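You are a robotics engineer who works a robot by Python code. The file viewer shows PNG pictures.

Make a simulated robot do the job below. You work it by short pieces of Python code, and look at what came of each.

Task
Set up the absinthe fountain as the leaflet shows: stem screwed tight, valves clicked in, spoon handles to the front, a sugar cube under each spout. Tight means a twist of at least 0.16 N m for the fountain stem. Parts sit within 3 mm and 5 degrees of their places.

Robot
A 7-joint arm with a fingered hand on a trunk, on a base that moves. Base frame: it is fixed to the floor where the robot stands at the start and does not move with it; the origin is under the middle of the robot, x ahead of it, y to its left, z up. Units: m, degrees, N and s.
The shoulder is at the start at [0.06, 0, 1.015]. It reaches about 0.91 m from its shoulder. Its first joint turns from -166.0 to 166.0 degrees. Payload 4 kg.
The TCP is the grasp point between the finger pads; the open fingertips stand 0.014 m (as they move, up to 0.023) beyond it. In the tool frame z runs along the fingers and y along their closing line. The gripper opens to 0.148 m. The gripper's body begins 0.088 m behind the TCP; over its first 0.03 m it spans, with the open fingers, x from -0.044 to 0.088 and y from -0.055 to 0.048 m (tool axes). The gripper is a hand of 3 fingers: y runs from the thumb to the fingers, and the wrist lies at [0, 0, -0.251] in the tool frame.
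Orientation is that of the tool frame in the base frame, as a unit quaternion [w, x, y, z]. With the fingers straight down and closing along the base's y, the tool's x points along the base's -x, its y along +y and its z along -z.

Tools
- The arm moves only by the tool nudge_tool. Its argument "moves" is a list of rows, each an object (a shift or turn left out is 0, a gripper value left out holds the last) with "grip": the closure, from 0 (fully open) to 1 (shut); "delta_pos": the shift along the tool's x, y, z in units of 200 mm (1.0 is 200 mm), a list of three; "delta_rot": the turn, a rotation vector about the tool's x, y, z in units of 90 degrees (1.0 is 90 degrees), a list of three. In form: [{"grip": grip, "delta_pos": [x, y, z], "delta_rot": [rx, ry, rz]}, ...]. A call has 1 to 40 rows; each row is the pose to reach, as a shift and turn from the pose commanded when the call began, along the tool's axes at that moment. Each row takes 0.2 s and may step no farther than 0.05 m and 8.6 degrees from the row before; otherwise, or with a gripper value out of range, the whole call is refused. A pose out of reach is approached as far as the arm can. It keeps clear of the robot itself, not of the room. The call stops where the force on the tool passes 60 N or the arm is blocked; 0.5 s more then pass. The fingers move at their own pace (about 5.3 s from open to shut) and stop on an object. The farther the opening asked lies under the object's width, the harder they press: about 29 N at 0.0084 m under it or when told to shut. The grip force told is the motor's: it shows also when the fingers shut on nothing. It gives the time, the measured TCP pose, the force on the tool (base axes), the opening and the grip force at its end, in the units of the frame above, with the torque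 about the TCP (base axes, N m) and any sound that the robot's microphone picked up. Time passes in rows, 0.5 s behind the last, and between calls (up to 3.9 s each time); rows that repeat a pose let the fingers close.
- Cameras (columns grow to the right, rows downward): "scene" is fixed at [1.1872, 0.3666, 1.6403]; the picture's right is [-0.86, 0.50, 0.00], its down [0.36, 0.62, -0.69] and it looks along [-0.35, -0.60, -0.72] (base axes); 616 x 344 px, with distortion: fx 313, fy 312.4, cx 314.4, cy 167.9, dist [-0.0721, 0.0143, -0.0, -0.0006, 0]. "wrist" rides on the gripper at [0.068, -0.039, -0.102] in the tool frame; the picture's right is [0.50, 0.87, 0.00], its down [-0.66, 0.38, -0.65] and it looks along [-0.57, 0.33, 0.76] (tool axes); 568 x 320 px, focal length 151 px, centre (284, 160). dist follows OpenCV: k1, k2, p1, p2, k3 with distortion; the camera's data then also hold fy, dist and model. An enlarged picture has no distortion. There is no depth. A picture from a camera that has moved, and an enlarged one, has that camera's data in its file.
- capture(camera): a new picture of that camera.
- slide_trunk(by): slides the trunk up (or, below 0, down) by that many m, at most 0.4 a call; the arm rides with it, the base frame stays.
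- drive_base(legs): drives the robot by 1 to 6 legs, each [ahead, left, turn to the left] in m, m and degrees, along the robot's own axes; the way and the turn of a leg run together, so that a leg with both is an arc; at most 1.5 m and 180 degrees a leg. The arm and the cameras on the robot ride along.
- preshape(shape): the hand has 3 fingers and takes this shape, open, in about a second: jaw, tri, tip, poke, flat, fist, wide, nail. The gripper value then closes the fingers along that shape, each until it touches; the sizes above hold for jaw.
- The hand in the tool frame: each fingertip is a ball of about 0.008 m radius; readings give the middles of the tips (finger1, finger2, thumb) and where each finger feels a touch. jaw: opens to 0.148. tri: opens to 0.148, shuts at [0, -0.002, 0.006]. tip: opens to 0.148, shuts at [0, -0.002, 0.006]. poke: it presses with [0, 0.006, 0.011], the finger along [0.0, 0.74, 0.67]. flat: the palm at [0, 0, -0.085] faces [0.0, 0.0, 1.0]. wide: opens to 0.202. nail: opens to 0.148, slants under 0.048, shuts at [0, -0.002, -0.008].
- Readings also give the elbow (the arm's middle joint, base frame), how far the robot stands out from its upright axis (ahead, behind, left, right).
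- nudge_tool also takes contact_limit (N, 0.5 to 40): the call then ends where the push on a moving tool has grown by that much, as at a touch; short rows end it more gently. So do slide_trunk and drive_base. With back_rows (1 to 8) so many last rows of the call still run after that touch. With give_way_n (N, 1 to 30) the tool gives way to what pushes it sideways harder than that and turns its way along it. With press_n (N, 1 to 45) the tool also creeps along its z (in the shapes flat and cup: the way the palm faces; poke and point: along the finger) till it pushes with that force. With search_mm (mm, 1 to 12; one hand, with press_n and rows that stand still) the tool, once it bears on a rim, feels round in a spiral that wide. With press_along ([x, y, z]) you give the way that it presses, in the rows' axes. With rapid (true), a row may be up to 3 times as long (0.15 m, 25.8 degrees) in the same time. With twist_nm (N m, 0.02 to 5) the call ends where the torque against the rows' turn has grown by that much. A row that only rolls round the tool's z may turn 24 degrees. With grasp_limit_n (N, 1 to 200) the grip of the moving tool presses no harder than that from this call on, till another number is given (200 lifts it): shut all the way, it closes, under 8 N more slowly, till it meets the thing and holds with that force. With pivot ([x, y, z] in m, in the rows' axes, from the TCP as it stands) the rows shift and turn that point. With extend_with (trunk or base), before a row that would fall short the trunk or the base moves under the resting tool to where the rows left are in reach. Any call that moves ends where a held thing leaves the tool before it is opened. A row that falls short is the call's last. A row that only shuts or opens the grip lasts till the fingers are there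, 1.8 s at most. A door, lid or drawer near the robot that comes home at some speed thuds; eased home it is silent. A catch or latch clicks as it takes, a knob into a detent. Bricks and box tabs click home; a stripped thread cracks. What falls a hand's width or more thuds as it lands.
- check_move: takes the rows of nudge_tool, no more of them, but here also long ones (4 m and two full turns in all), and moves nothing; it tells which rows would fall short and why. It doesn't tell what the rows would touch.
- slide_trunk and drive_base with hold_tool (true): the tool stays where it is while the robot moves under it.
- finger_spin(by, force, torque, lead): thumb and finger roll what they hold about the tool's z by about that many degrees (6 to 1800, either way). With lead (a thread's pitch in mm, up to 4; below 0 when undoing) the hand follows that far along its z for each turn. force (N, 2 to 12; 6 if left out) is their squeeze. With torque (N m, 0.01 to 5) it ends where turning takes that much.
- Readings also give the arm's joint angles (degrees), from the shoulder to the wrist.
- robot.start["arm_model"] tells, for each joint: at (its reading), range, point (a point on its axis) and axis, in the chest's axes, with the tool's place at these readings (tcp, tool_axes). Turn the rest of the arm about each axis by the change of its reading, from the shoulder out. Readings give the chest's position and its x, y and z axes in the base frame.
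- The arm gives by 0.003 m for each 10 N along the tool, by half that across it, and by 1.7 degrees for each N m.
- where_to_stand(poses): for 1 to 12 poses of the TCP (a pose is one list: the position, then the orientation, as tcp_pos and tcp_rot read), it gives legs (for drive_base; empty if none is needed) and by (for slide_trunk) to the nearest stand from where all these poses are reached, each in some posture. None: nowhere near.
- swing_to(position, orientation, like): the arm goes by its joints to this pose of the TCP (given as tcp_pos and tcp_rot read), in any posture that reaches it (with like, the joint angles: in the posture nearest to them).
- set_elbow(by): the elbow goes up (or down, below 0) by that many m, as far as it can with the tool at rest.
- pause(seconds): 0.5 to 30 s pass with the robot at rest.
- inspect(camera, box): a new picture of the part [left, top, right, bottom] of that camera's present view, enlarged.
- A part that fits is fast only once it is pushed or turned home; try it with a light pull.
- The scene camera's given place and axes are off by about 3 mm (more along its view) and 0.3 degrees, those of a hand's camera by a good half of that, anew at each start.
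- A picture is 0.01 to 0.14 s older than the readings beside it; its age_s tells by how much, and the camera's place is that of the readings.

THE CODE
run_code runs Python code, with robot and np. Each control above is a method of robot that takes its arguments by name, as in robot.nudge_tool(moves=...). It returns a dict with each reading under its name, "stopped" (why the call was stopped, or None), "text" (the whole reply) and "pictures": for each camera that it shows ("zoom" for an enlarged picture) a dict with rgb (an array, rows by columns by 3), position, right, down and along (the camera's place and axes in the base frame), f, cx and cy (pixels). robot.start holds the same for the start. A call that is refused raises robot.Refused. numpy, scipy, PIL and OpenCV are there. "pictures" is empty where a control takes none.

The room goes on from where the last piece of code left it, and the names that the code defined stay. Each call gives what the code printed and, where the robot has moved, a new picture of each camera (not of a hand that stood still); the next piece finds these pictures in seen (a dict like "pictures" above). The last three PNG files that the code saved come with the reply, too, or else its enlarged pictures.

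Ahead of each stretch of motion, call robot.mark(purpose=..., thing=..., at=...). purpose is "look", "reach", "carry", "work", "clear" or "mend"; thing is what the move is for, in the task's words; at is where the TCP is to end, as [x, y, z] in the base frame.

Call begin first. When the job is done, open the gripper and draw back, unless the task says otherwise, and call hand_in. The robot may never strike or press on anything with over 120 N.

Request:
begin()

```text
The code runs in /workdir/runs/start0.
time_s: 0.0
tcp_pos: [0.1902, -0.2671, 1.036]
tcp_rot: [0.0, 0.0, 1.0, 0.0]
force: [1.1, -0.6, -0.2]
torque: [-0.03, -0.01, 0.0]
grip_width: 0.1479
grip_force: 0.0
shape: jaw
fingertips: [[0.0708, 0.0419, 0.006], [-0.071, 0.0405, 0.0062], [-0.0001, -0.0813, 0.0059]]
joint angles: [-28.8, -40.3, -61.0, 117.9, -34.6, 85.4, -112.0]
elbow: [-0.1054, -0.1262, 1.2812]
trunk travel left (down, up): [-0.45, 0.14]
robot x, y, heading: [-0.0018, 0.0011, -0.1]
stands out: [0.272, 0.285, 0.312, 0.358]
chest position: [-0.0004, -0.0012, 1.0143]
chest axes: [[1.0, 0.0, 0.0001], [0.0, 1.0, 0.0], [-0.0001, 0.0, 1.0]]
at 0 s; pictures: scene, wrist
```

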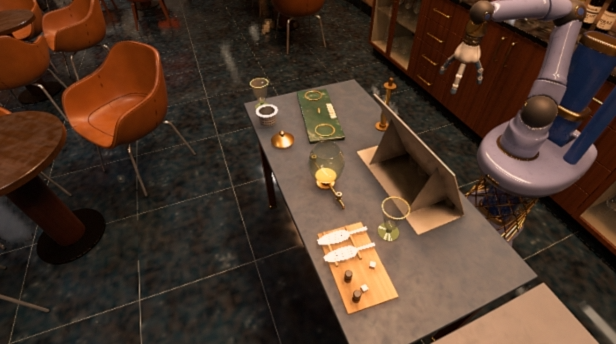

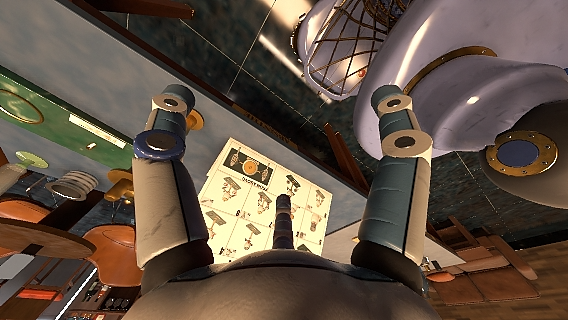

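```python
print({k:(v if k not in('pictures',) else None) for k,v in robot.start.items()})
for k,p in robot.start['pictures'].items():
    print(k,{a:(b if a!='rgb' else b.shape) for a,b in p.items()})
r=robot.inspect(camera='wrist',box=[190,130,340,260])
print(r['text']); print({a:(b if a!='rgb' else b.shape) for a,b in r['pictures']['zoom'].items()})
r=robot.inspect(camera='scene',box=[230,60,430,200])
r=robot.inspect(camera='scene',box=[280,180,480,320])
```

```text
{'stopped': None, 'text': 'time_s: 0.0\ntcp_pos: [0.1902, -0.2671, 1.036]\ntcp_rot: [0.0, 0.0, 1.0, 0.0]\nforce: [1.1, -0.6, -0.2]\ntorque: [-0.03, -0.01, 0.0]\ngrip_width: 0.1479\ngrip_force: 0.0\nshape: jaw\nfingertips: [[0.0708, 0.0419, 0.006], [-0.071, 0.0405, 0.0062], [-0.0001, -0.0813, 0.0059]]\njoint angles: [-28.8, -40.3, -61.0, 117.9, -34.6, 85.4, -112.0]\nelbow: [-0.1054, -0.1262, 1.2812]\ntrunk travel left (down, up): [-0.45, 0.14]\nrobot x, y, heading: [-0.0018, 0.0011, -0.1]\nstands out: [0.272, 0.285, 0.312, 0.358]\nchest position: [-0.0004, -0.0012, 1.0143]\nchest axes: [[1.0, 0.0, 0.0001], [0.0, 1.0, 0.0], [-0.0001, 0.0, 1.0]]', 'time_s': 0.0, 'tcp_pos': [0.1902, -0.2671, 1.036], 'tcp_rot': [0.0, 0.0, 1.0, 0.0], 'force': [1.1, -0.6, -0.2], 'torque': [-0.03, -0.01, 0.0], 'grip_width': 0.1479, 'grip_force': 0.0, 'shape': 'jaw', 'fingertips': [[0.0708, 0.0419, 0.006], [-0.071, 0.0405, 0.0062], [-0.0001, -0.0813, 0.0059]], 'joint angles': [-28.8, -40.3, -61.0, 117.9, -34.6, 85.4, -112.0], 'elbow': [-0.1054, -0.1262, 1.2812], 'trunk travel left (down, up)': [-0.45, 0.14], 'robot x, y, heading': [-0.0018, 0.0011, -0.1], 'stands out': [0.272, 0.285, 0.312, 0.358], 'chest position': [-0.0004, -0.0012, 1.0143], 'chest axes': [[1.0, 0.0, 0.0001], [0.0, 1.0, 0.0], [-0.0001, 0.0, 1.0]], 'pictures': None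, 'arm_model': {'at': [-28.81, -40.33, -60.97, 117.92, -34.59, 85.44, -111.99], 'range': [[-164.0, 164.0], [-84.0, 118.0], [-147.0, 147.0], [2.0, 147.0], [-164.0, 164.0], [-115.0, 115.0], [-172.0, 172.0]], 'point': [[0.0601, 0.0, -0.1617], [0.0601, 0.0, 0.0002], [0.0028, -0.0315, 0.0772], [-0.1036, -0.1264, 0.2683], [-0.0135, -0.1852, 0.29], [0.1898, -0.2673, 0.2725], [0.1898, -0.2673, 0.2025]], 'axis': [[-0.0001, 0.0, -1.0], [-0.4819, 0.8762, 0.0], [-0.5671, -0.3119, 0.7623], [0.3502, 0.7464, 0.5659], [0.9243, -0.3734, -0.0795], [0.3746, 0.9272, -0.0001], [0.0, -0.0001, -1.0]], 'slides': [False, False, False, False, False, False, False], 'tcp': [0.1898, -0.2673, 0.0218], 'tool_axes': [[-1.0, 0.0001, 0.0], [0.0001, 1.0, -0.0001], [0.0, -0.0001, -1.0]]}}
scene {'position': array([1.1872, 0.3666, 1.6403]), 'right': array([-0.865 ,  0.5017,  0.    ]), 'down': array([ 0.3614,  0.6231, -0.6936]), 'along': array([-0.348 , -0.6   , -0.7203]), 'f': 313.0, 'cx': 314.4, 'cy': 167.9, 'fy': 312.4, 'dist': array([-0.0721,  0.0143, -0.    , -0.0006,  0.    ]), 'model': 'radial', 'age_s': 0.116, 'rgb': (344, 616, 3)}
wrist {'position': array([ 0.1201, -0.3057,  1.1387]), 'right': array([-0.4998,  0.8662,  0.0009]), 'down': array([0.656 , 0.3778, 0.6534]), 'along': array([ 0.5656,  0.3272, -0.757 ]), 'f': 151.4, 'cx': 284.0, 'cy': 160.0, 'age_s': 0.032, 'rgb': (320, 568, 3)}
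2.46 times; it has an f, cx and cy of its own
{'position': array([ 0.1201, -0.3057,  1.1387]), 'right': array([-0.4998,  0.8662,  0.0009]), 'down': array([0.656 , 0.3778, 0.6534]), 'along': array([ 0.5656,  0.3272, -0.757 ]), 'f': 372.6, 'cx': 330.8, 'cy': 73.8, 'age_s': 0.032, 'rgb': (320, 568, 3)}
at 0 s; pictures: 002_zoom.png, 003_zoom.png, 004_zoom.png
```

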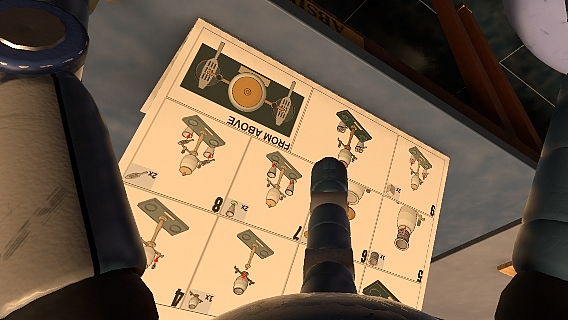

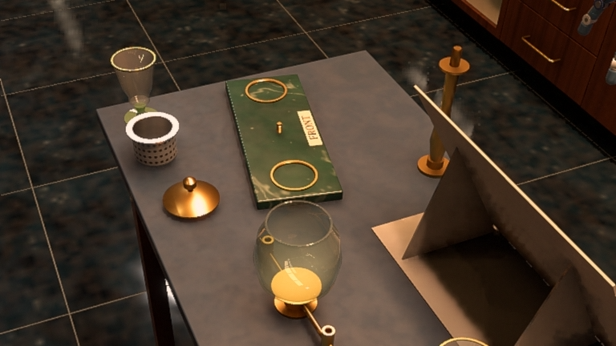

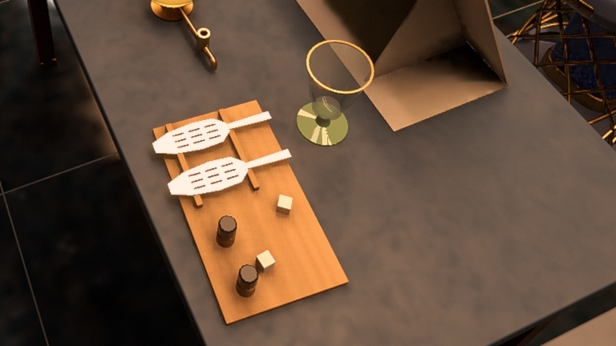

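```python
from PIL import Image
import cv2
def zoom(cam,box):
    r=robot.inspect(camera=cam,box=box); return r['pictures']['zoom']
def save(p,name,rot=0,scale=2):
    im=Image.fromarray(p['rgb'] if isinstance(p,dict) else p)
    im=im.resize((int(im.width*scale),int(im.height*scale)),Image.LANCZOS)
    if rot: im=im.rotate(rot,expand=True,resample=Image.BICUBIC)
    im.save(name)
a=zoom('wrist',[205,135,300,188]); save(a,'a.png',200)
b=zoom('wrist',[195,170,290,223]); save(b,'b.png',200)
c=zoom('wrist',[260,170,355,223]); save(c,'c.png',200)
```

```text
at 0 s; pictures: a.png, b.png, c.png
```

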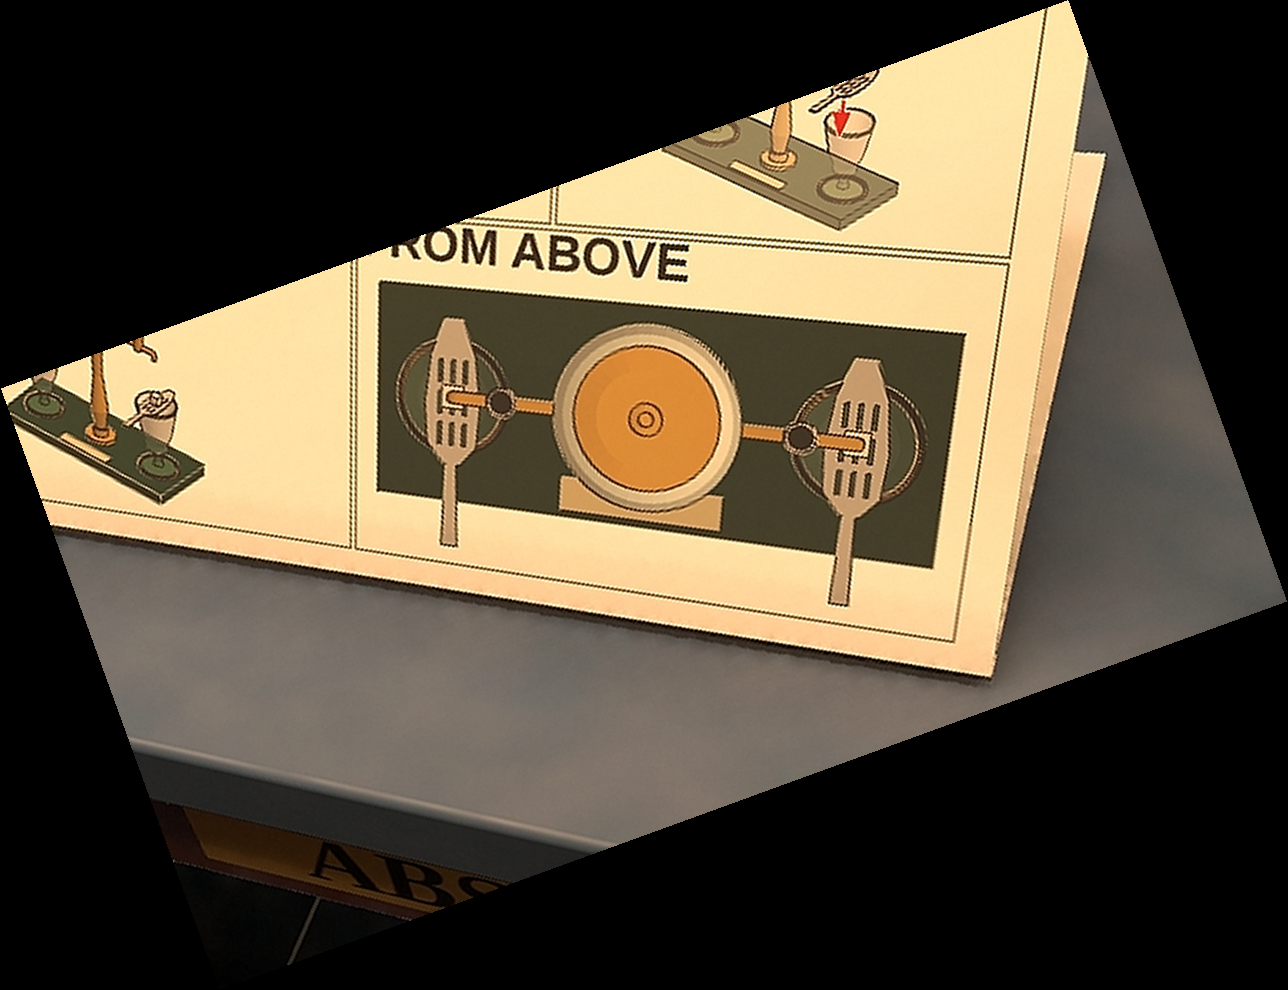

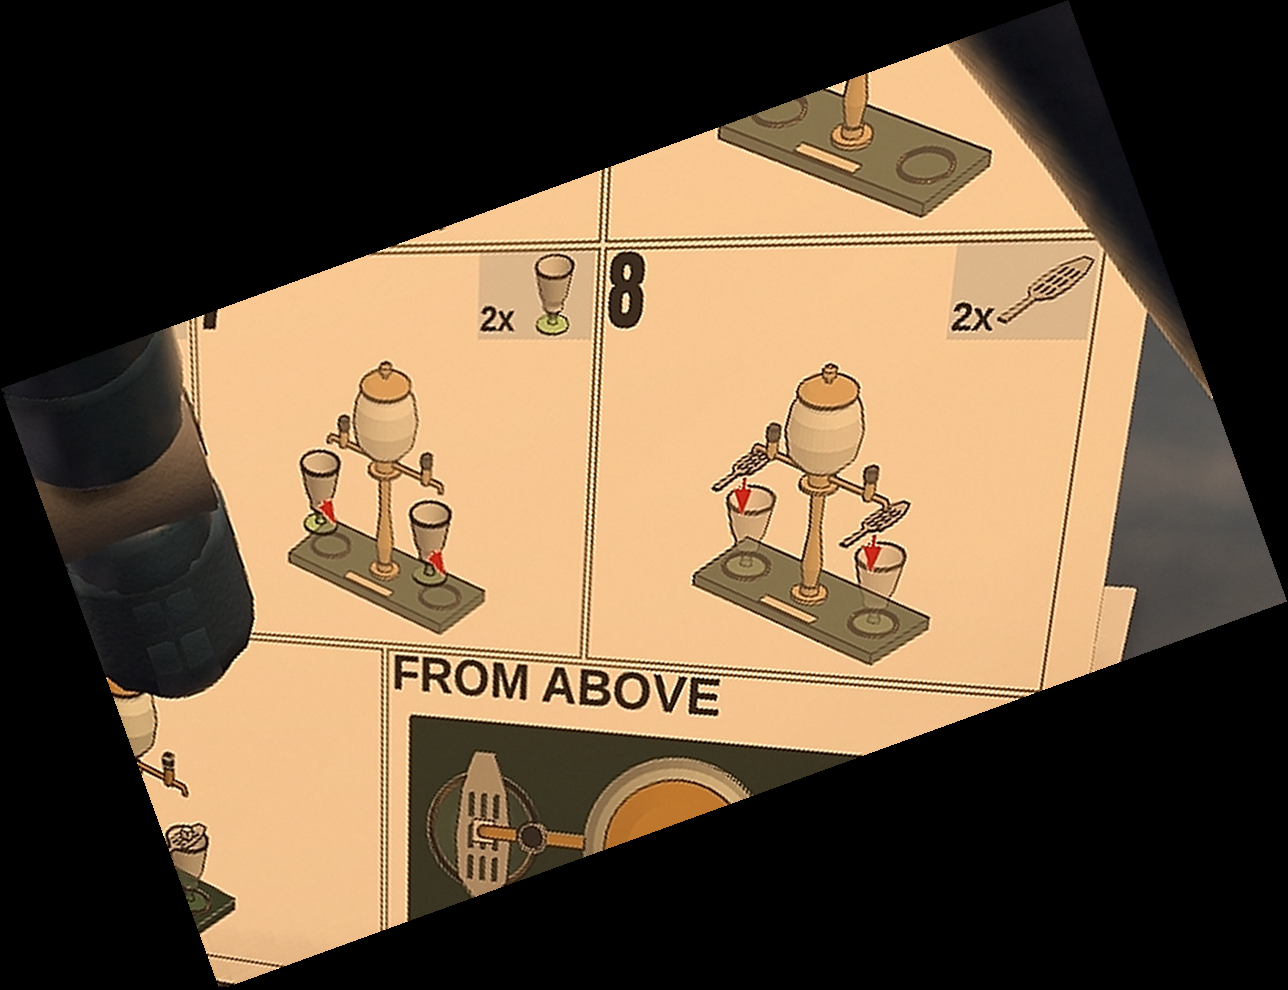

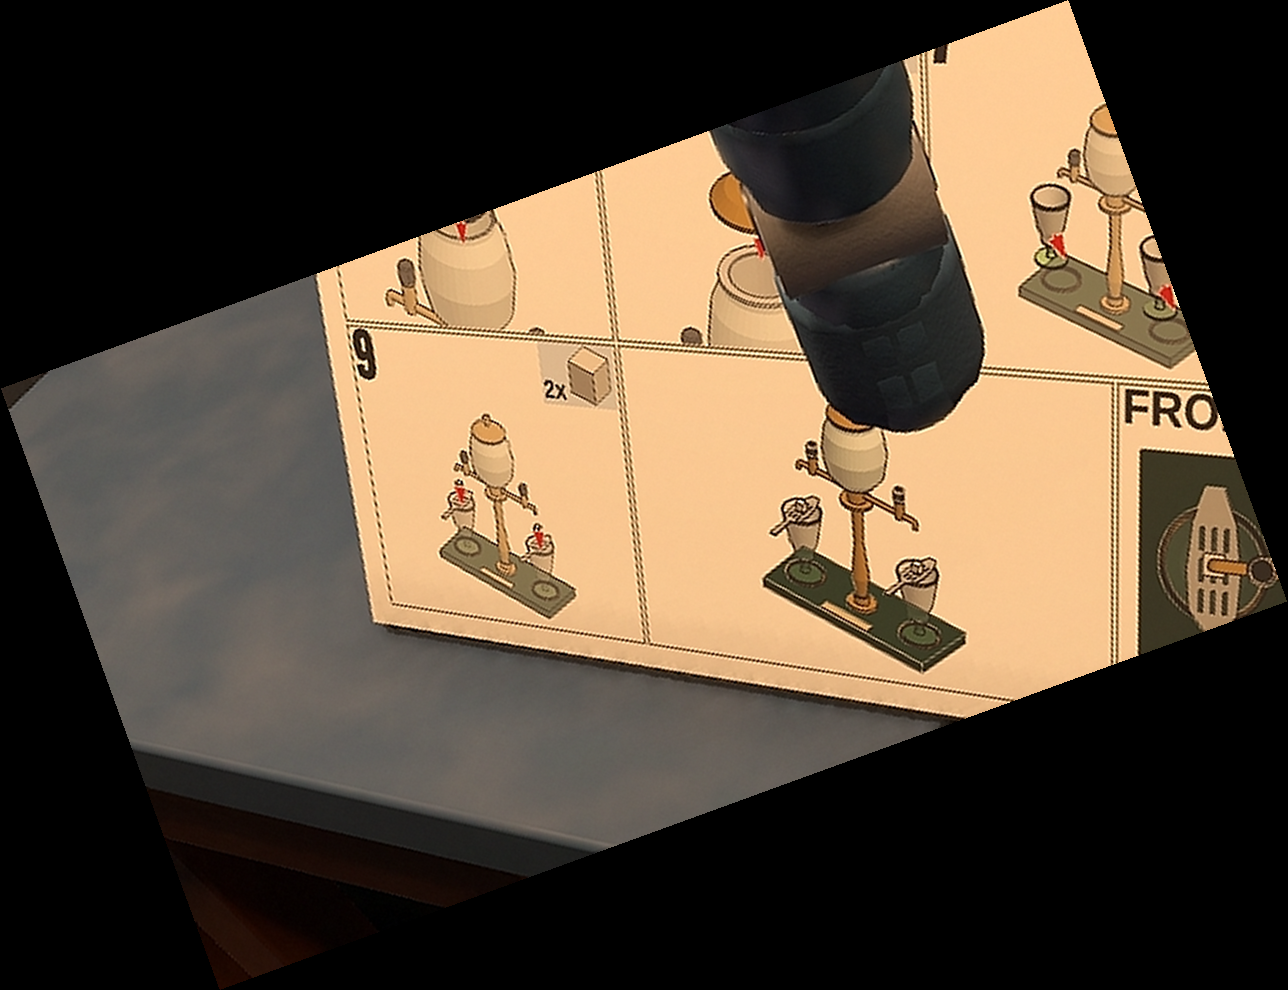

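```python
a=zoom('wrist',[195,205,290,258]); save(a,'a.png',190)
b=zoom('wrist',[260,205,355,258]); save(b,'b.png',190)
c=zoom('wrist',[0,60,220,220]); save(c,'c.png',180)
```

```text
at 0 s; pictures: a.png, b.png, c.png
```

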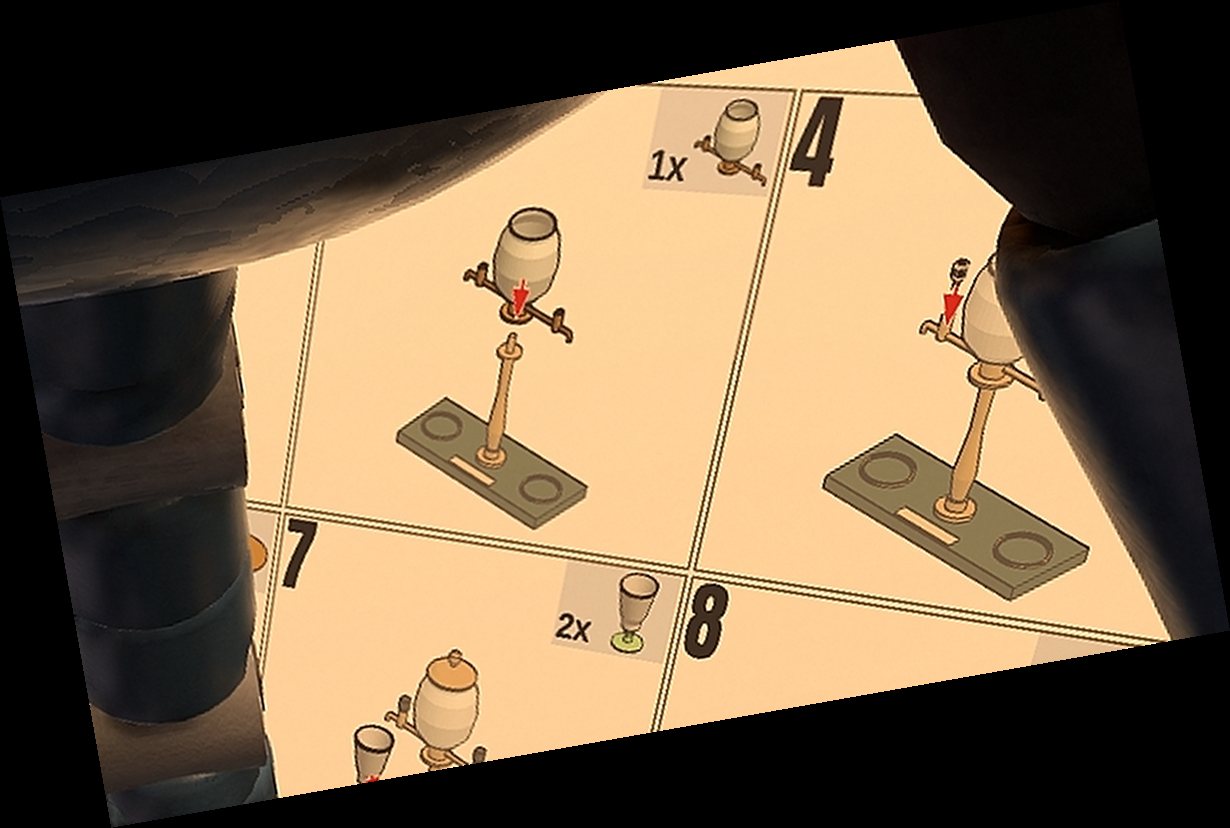

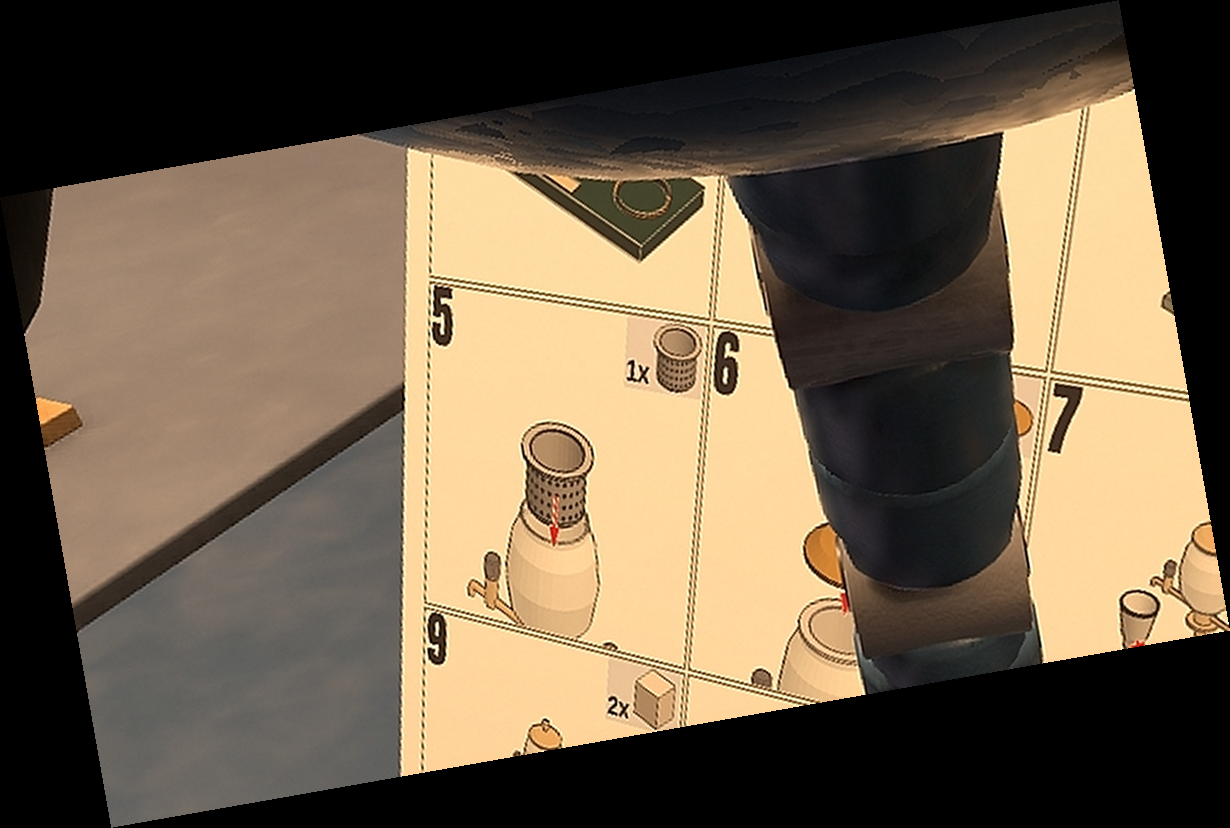

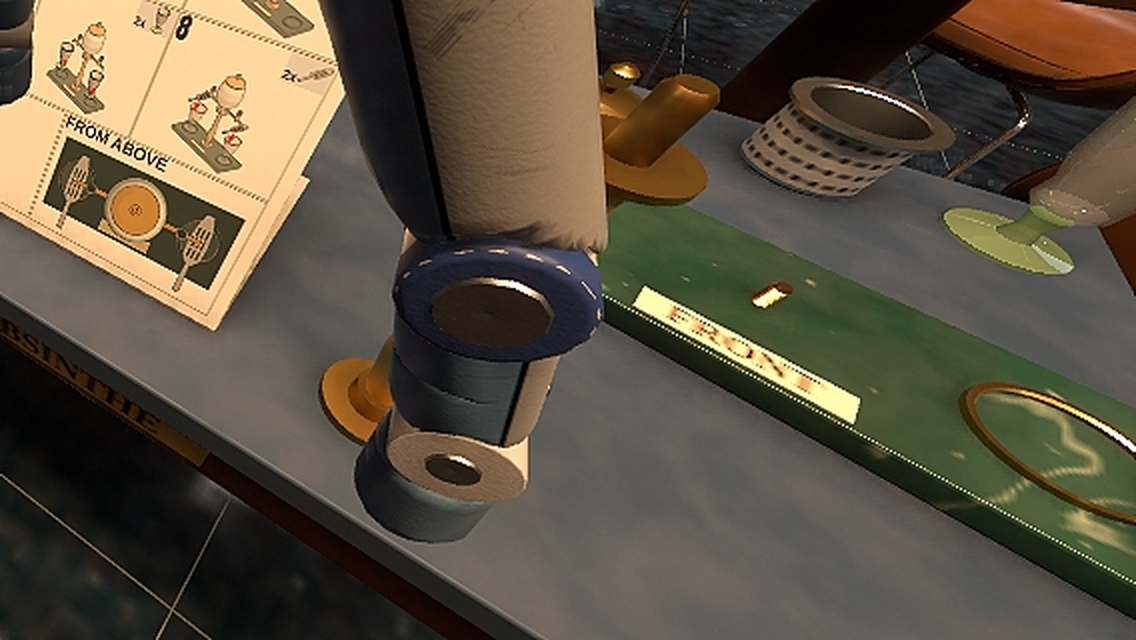

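```python
Z={}
Z['base']=zoom('scene',[270,85,373,143]); save(Z['base'],'a.png')
Z['urn']=zoom('scene',[265,135,401,211]); save(Z['urn'],'b.png')
Z['stem']=zoom('scene',[335,72,445,134]); save(Z['stem'],'c.png')
for k,p in Z.items(): print(k,{a:(b if a!='rgb' else b.shape) for a,b in p.items()})
```

```text
base {'position': array([1.1872, 0.3666, 1.6403]), 'right': array([-0.865 ,  0.5017,  0.    ]), 'down': array([ 0.3614,  0.6231, -0.6936]), 'along': array([-0.348 , -0.6   , -0.7203]), 'f': 1846.3, 'cx': 265.2, 'cy': 493.5, 'age_s': 0.116, 'rgb': (346, 616, 3)}
urn {'position': array([1.1872, 0.3666, 1.6403]), 'right': array([-0.865 ,  0.5017,  0.    ]), 'down': array([ 0.3614,  0.6231, -0.6936]), 'along': array([-0.348 , -0.6   , -0.7203]), 'f': 1410.1, 'cx': 223.0, 'cy': 150.0, 'age_s': 0.116, 'rgb': (346, 616, 3)}
stem {'position': array([1.1872, 0.3666, 1.6403]), 'right': array([-0.865 ,  0.5017,  0.    ]), 'down': array([ 0.3614,  0.6231, -0.6936]), 'along': array([-0.348 , -0.6   , -0.7203]), 'f': 1695.2, 'cx': -108.8, 'cy': 530.5, 'age_s': 0.116, 'rgb': (346, 616, 3)}
at 0 s; pictures: a.png, b.png, c.png
```

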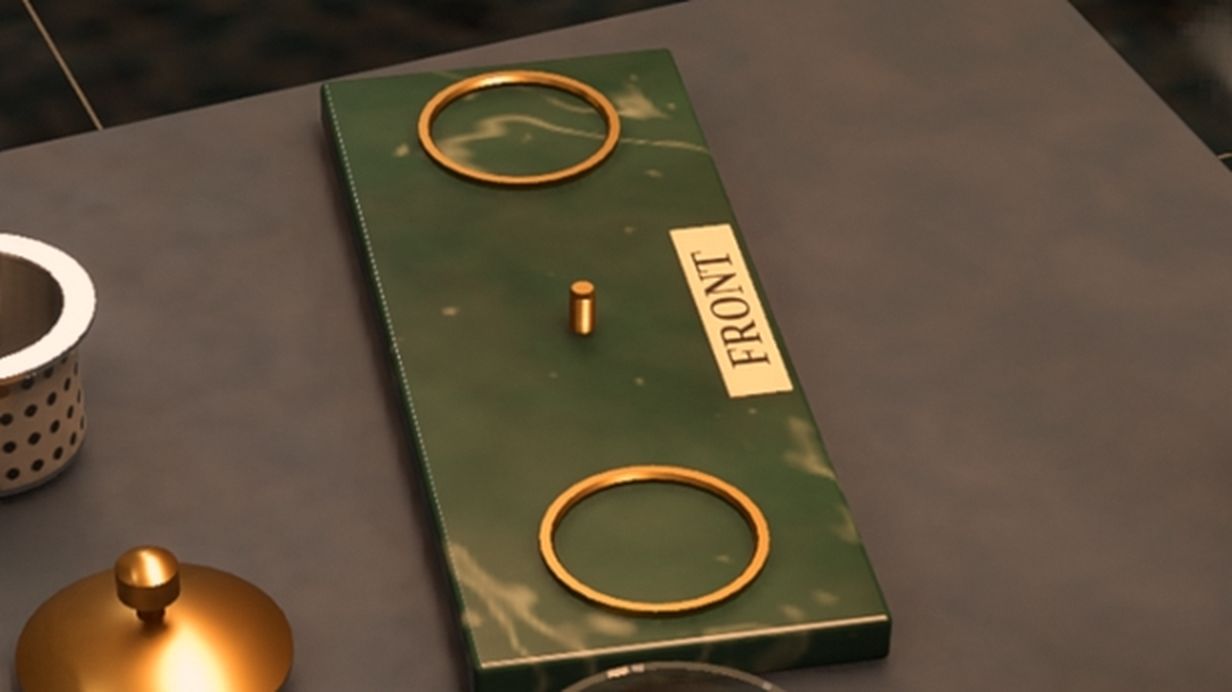

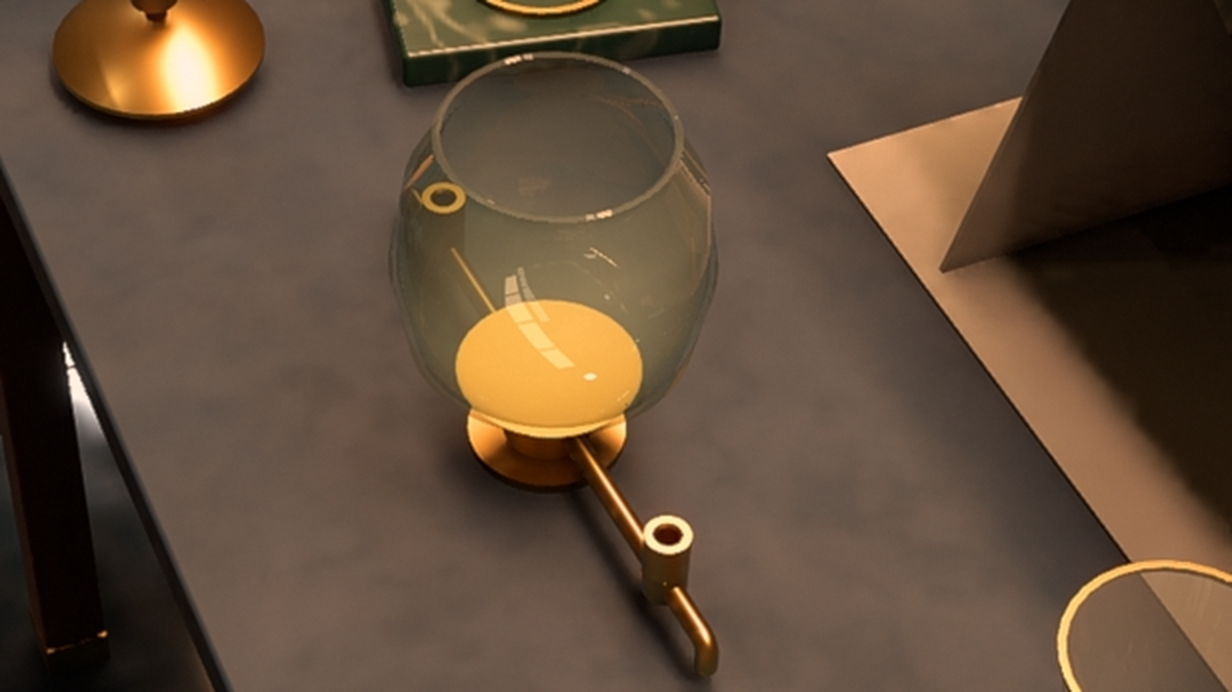

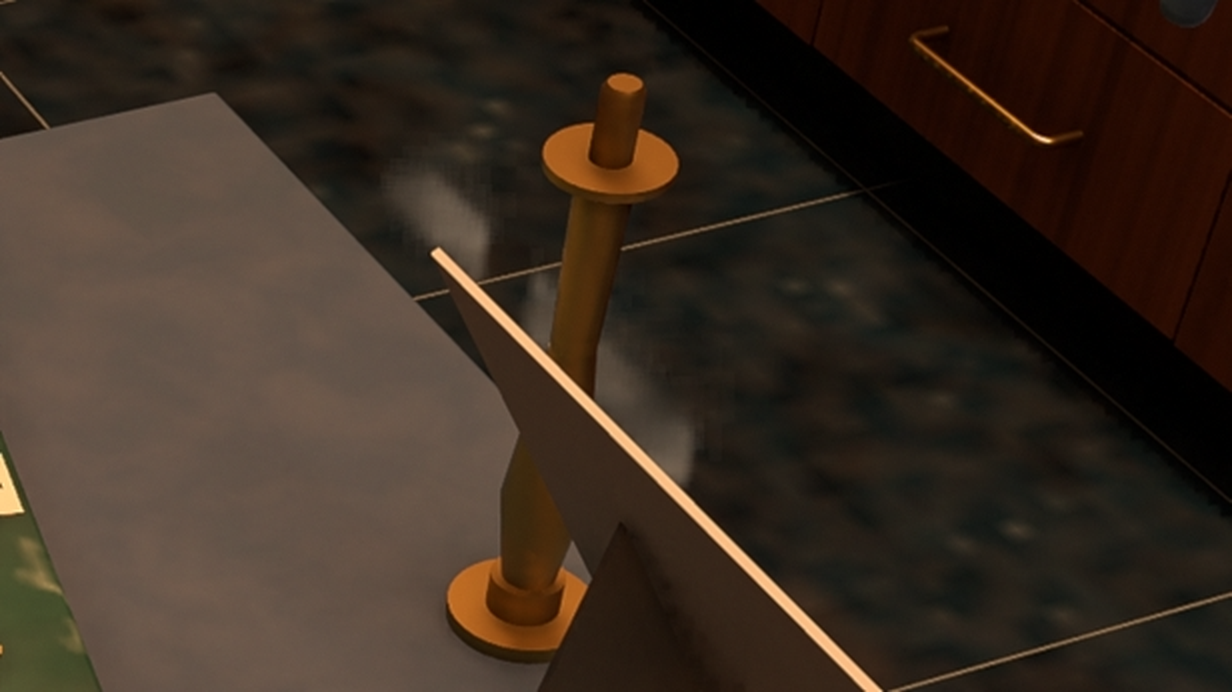

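```python
Z['gl1']=zoom('scene',[215,73,320,132]); save(Z['gl1'],'a.png')
Z['spoons']=zoom('scene',[300,212,403,270]); save(Z['spoons'],'b.png')
Z['valves']=zoom('scene',[305,255,408,313]); save(Z['valves'],'c.png')
```

```text
at 0 s; pictures: a.png, b.png, c.png
```

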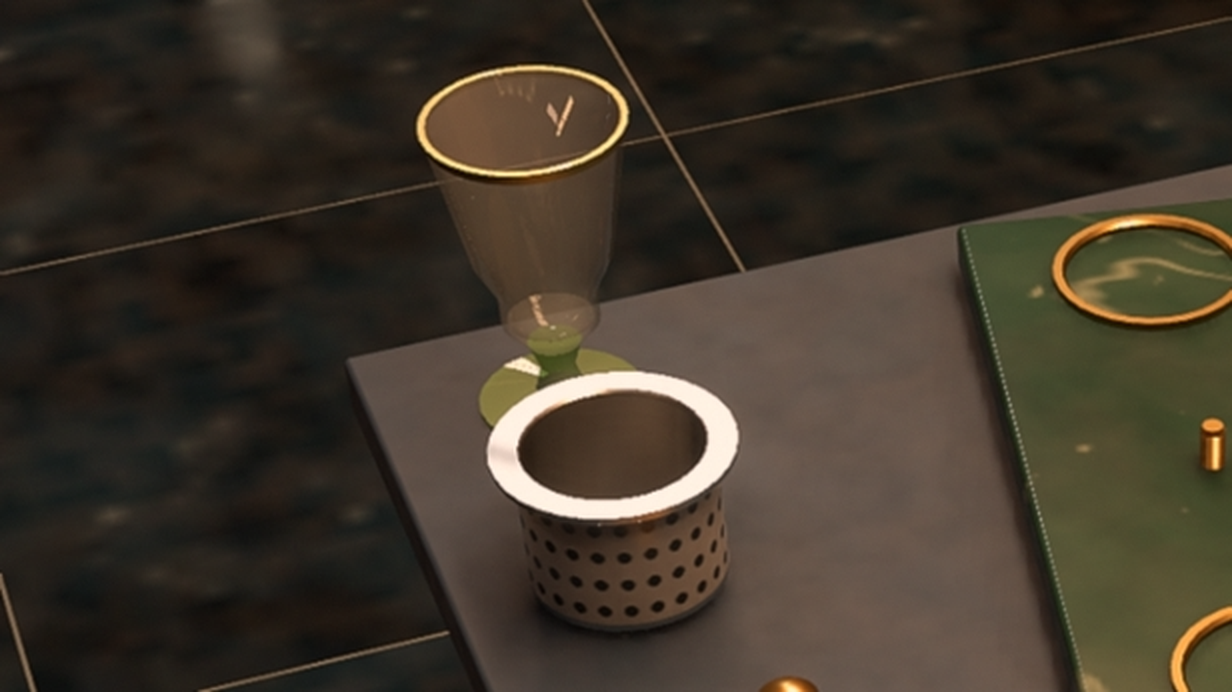

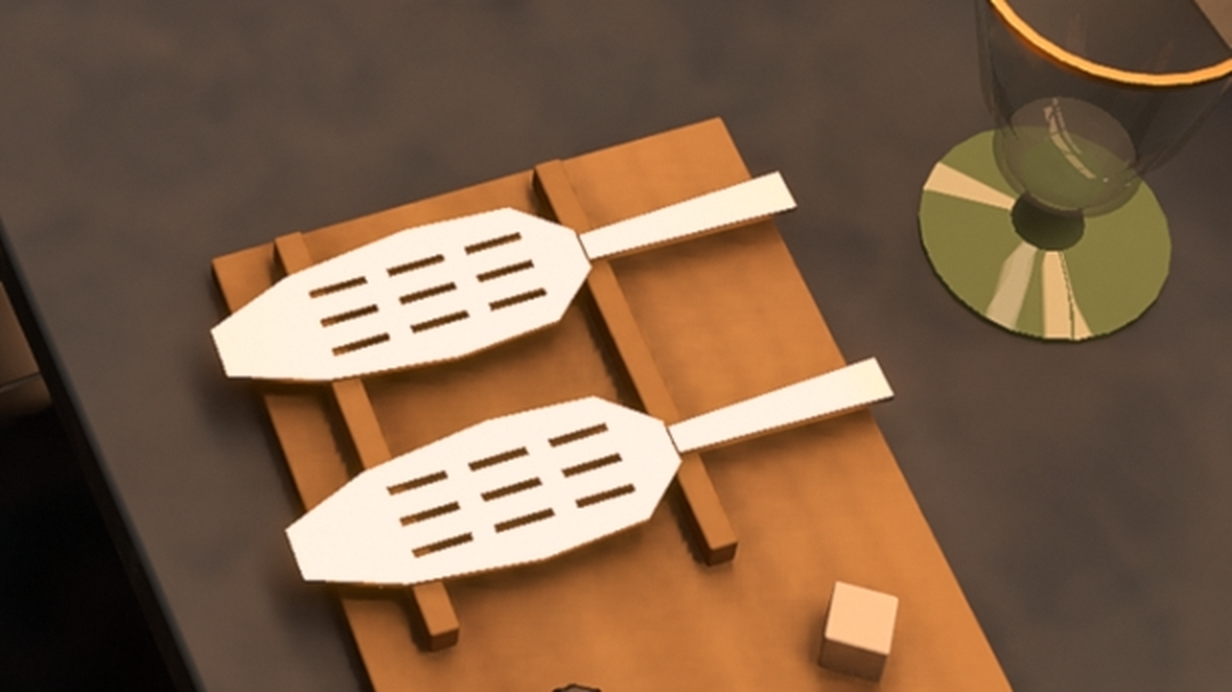

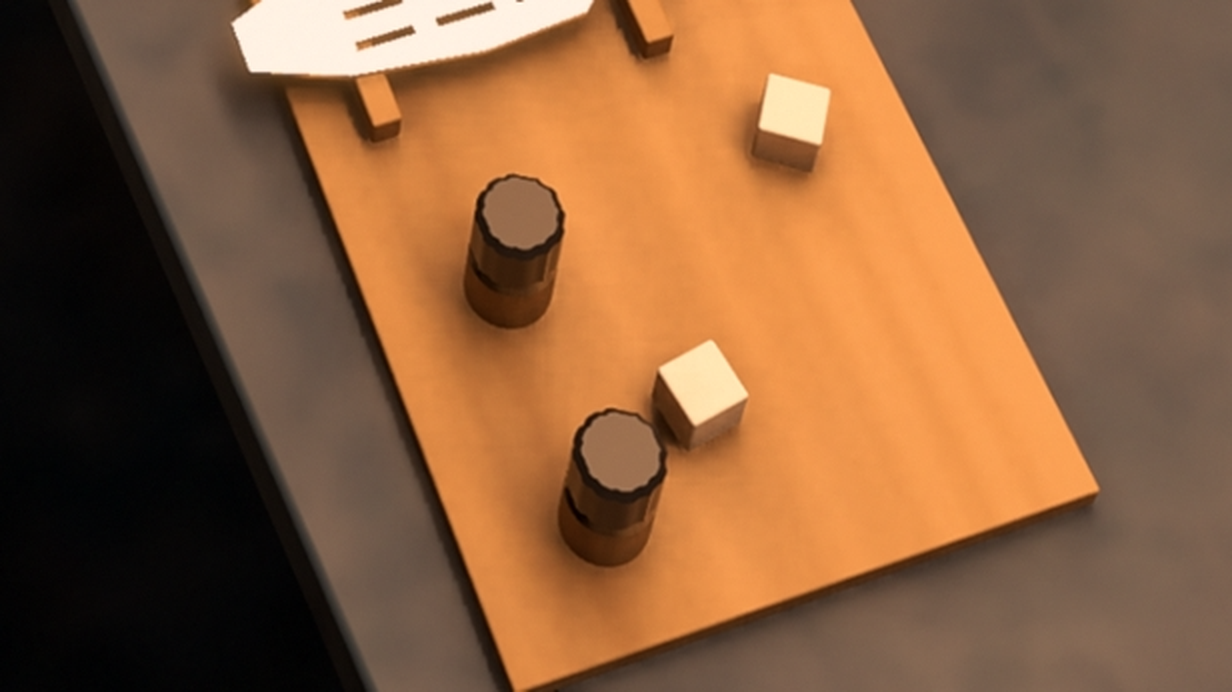

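```python
Z['gl2']=zoom('scene',[340,190,443,248]); save(Z['gl2'],'a.png')
Z['w0a']=zoom('wrist',[55,110,150,163]); save(Z['w0a'],'b.png')
Z['w0b']=zoom('wrist',[45,155,140,208]); save(Z['w0b'],'c.png')
```

```text
at 0 s; pictures: a.png, b.png, c.png
```

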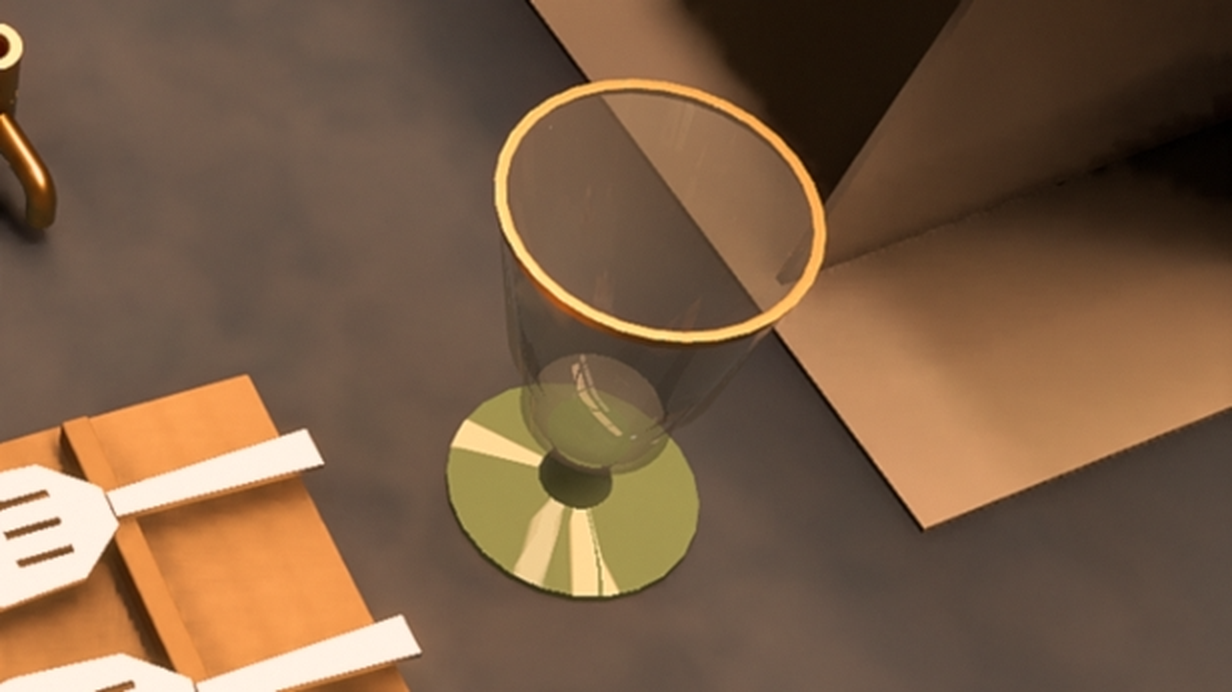

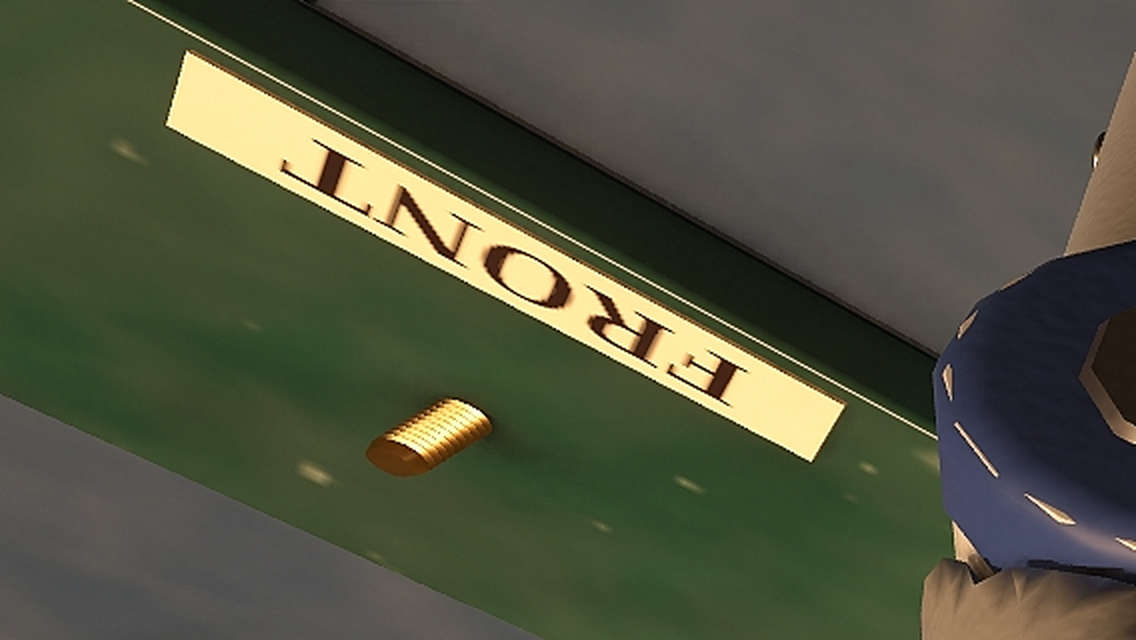

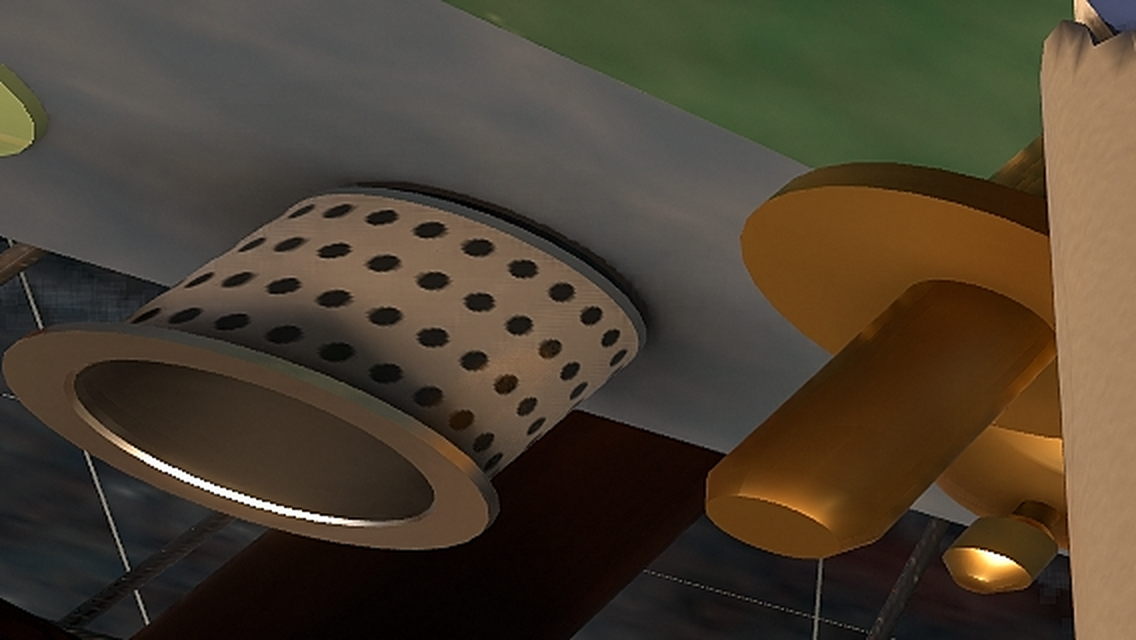

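```python
from scipy.spatial.transform import Rotation as Rot, Slerp
from scipy.optimize import least_squares
np.set_printoptions(precision=4,suppress=True,linewidth=150)
def ray(p,u,v,s=2):
    d=p['along']+p['right']*(u/s-p['cx'])/p['f']+p['down']*(v/s-p['cy'])/p.get('fy',p['f'])
    return np.array(p['position']),d/np.linalg.norm(d)
def onz(p,u,v,z,s=2):
    o,d=ray(p,u,v,s); return o+d*(z-o[2])/d[2]
def proj(p,X,s=2):
    X=np.asarray(X,float)-p['position']
    zz=X@p['along']
    return np.stack([(X@p['right']/zz*p['f']+p['cx'])*s,(X@p['down']/zz*p.get('fy',p['f'])+p['cy'])*s],-1)
def tri(*obs):
    A=np.zeros((3,3));b=np.zeros(3);R=[ray(*o) for o in obs]
    for o,d in R:
        M=np.eye(3)-np.outer(d,d);A+=M;b+=M@o
    X=np.linalg.solve(A,b)
    return X,[round(float(np.linalg.norm(np.cross(X-o,d)))*1000,1) for o,d in R]
print('stud top',tri((Z['base'],582,288),(Z['w0a'],397,459)))
print('label c1',tri((Z['base'],729,223),(Z['w0a'],187,51)))
print('label c2',tri((Z['base'],669,230),(Z['w0a'],166,125)))
print('label c3',tri((Z['base'],729,397),(Z['w0a'],811,461)))
print('label c4',tri((Z['base'],793,389),(Z['w0a'],845,405)))
print('stem top',tri((Z['stem'],623,84),(Z['w0b'],772,527)))
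print('lid knob top',tri((Z['base'],146,560),(Z['w0b'],985,583)))
print('basket top',tri((Z['gl1'],613,444),(Z['w0b'],250,440)))
```

```text
stud top (array([ 0.5848, -0.6341,  0.8133]), [1.6, 1.6])
label c1 (array([ 0.5002, -0.6625,  0.7974]), [2.1, 2.1])
label c2 (array([ 0.5231, -0.6707,  0.7972]), [2.2, 2.2])
label c3 (array([ 0.5606, -0.567 ,  0.797 ]), [2.0, 2.0])
label c4 (array([ 0.5374, -0.5587,  0.7973]), [1.9, 1.9])
stem top (array([ 0.3869, -0.4214,  1.0169]), [2.0, 2.0])
lid knob top (array([ 0.807 , -0.5535,  0.8293]), [1.6, 1.6])
basket top (array([ 0.8036, -0.709 ,  0.8379]), [2.2, 2.2])
at 0 s; pictures: none, as the robot has not moved
```

```python
B=Z['base']
for n,uv in dict(c1=(323,84),c2=(668,48),c3=(888,617),c4=(478,668),studfoot=(582,328),r1=(519,127),r2=(654,539)).items():
    print(n,onz(B,*uv,0.7965))
c3=onz(B,888,617,0.7965)
for z in (0.775,0.778,0.78,0.782): print(z,proj(B,[c3[0],c3[1],z]))
zt=0.779
def circ(p,pts,z,s=2):
    P=np.array([onz(p,u,v,z,s)[:2] for u,v in pts])
    r=least_squares(lambda q:np.linalg.norm(P-q[:2],axis=1)-q[2],[*P.mean(0),0.02])
    return r.x,np.abs(r.fun).max()
print('ring1 out',circ(B,[(418,130),(621,122),(520,70),(520,185)],0.7995))
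print('ring1 in',circ(B,[(431,130),(608,122),(520,78),(520,176)],0.7995))
print('ring2 out',circ(B,[(539,540),(770,538),(654,465),(655,614)],0.7995))
S=Z['stem']
print('stem foot',circ(S,[(447,603),(520,650),(480,563),(470,636)],zt+0.005))
for z in (0.985,0.987,0.99): print('stem disc',circ(S,[(542,155),(679,164),(610,196),(590,123)],z))
U=Z['urn']
print('urn foot',circ(U,[(467,432),(627,430),(548,485),(490,470)],zt+0.004))
for z in (0.93,0.94,0.95,0.96): print('urn rim',z,circ(U,[(432,137),(684,137),(558,51),(558,222)],z))
for z in (0.82,0.83): print('sockets',onz(U,443,197,z),onz(U,668,535,z))
G=Z['gl2']
print('g2 foot',circ(G,[(447,478),(699,505),(590,597),(520,386),(490,555)],zt+0.003))
for z in (0.9,0.91,0.92): print('g2 rim',z,circ(G,[(495,185),(827,235),(630,79),(690,343)],z))
G=Z['gl1']
for z in (0.9,0.91,0.92): print('g1 rim',z,circ(G,[(416,128),(630,114),(530,65),(515,179)],z))
print('basket out',circ(G,[(487,455),(740,435),(615,371),(612,520)],0.838),circ(G,[(518,452),(708,437),(615,390),(612,498)],0.838))
V=Z['valves']
print('v',onz(V,520,213,zt+0.05),onz(V,620,451,zt+0.05),'cubes',onz(V,794,110,zt+0.025),onz(V,703,384,zt+0.025))
P=Z['spoons']
print('sp',onz(P,219,353,zt+.02),onz(P,788,190,zt+.02),onz(P,295,555,zt+.02),onz(P,884,377,zt+.02))
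print('table corner',onz(G,347,360,zt),onz(S,215,93,zt))
full=zoom('scene',[200,40,600,344]);save(full,'a.png');Z['full']=full
```

```text
c1 [ 0.593  -0.8294  0.7965]
c2 [ 0.4548 -0.781   0.7965]
c3 [ 0.5804 -0.4293  0.7965]
c4 [ 0.7183 -0.4779  0.7965]
studfoot [ 0.5866 -0.6295  0.7965]
r1 [ 0.5386 -0.761   0.7965]
r2 [ 0.629  -0.5072  0.7965]
0.775 [883.7757 663.2377]
0.778 [884.3586 656.8373]
0.78 [884.7484 652.5587]
0.782 [885.139  648.2706]
ring1 out (array([ 0.5404, -0.7572,  0.0417]), np.float64(0.00023263687572680491))
ring1 in (array([ 0.5404, -0.7573,  0.036 ]), np.float64(0.00022281538994589623))
ring2 out (array([ 0.6305, -0.5046,  0.0416]), np.float64(0.00028897054410864653))
stem foot (array([ 0.3888, -0.4187,  0.0293]), np.float64(0.0007117715653647549))
stem disc (array([ 0.3857, -0.4201,  0.0246]), np.float64(0.0002731035886804345))
stem disc (array([ 0.3881, -0.4177,  0.0245]), np.float64(0.00027227006632867673))
stem disc (array([ 0.3918, -0.4141,  0.0244]), np.float64(0.00027101978285262035))
urn foot (array([ 0.773 , -0.2668,  0.0327]), np.float64(0.0007687474848920087))
urn rim 0.93 (array([ 0.7653, -0.2782,  0.0467]), np.float64(3.419250615437075e-05))
urn rim 0.94 (array([ 0.7712, -0.2691,  0.046 ]), np.float64(3.3711125011715026e-05))
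urn rim 0.95 (array([ 0.7771, -0.2601,  0.0453]), np.float64(3.3229743860503647e-05))
urn rim 0.96 (array([ 0.7831, -0.251 ,  0.0447]), np.float64(3.2748362715891155e-05))
sockets [ 0.7619 -0.3691  0.82  ] [ 0.7803 -0.1696  0.82  ]
sockets [ 0.7671 -0.3601  0.83  ] [ 0.7852 -0.163   0.83  ]
g2 foot (array([0.709 , 0.0149, 0.0339]), np.float64(0.0003804419562030287))
g2 rim 0.9 (array([0.7034, 0.0106, 0.0409]), np.float64(2.7346467018733722e-05))
g2 rim 0.91 (array([0.7099, 0.0154, 0.0404]), np.float64(2.6977069929191855e-05))
g2 rim 0.92 (array([0.7164, 0.0202, 0.0398]), np.float64(2.66076728273959e-05))
g1 rim 0.9 (array([ 0.7773, -0.8344,  0.0415]), np.float64(0.000281899310935356))
g1 rim 0.91 (array([ 0.7828, -0.8181,  0.041 ]), np.float64(0.00027809140439406105))
g1 rim 0.92 (array([ 0.7884, -0.8019,  0.0404]), np.float64(0.0002742834978559164))
basket out (array([ 0.8041, -0.7052,  0.0475]), np.float64(7.995609507018692e-05)) (array([ 0.8042, -0.7056,  0.035 ]), np.float64(0.0005773065652784001))
v [0.9149 0.0846 0.829 ] [0.9273 0.1427 0.829 ] cubes [0.8317 0.088  0.804 ] [0.893  0.1327 0.804 ]
sp [ 0.9287 -0.0568  0.799 ] [ 0.7707 -0.0225  0.799 ] [0.9413 0.0017 0.799 ] [0.7833 0.0357 0.799 ]
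table corner [ 0.8478 -0.8936  0.779 ] [ 0.2611 -0.8107  0.779 ]
at 0 s; pictures: a.png
```

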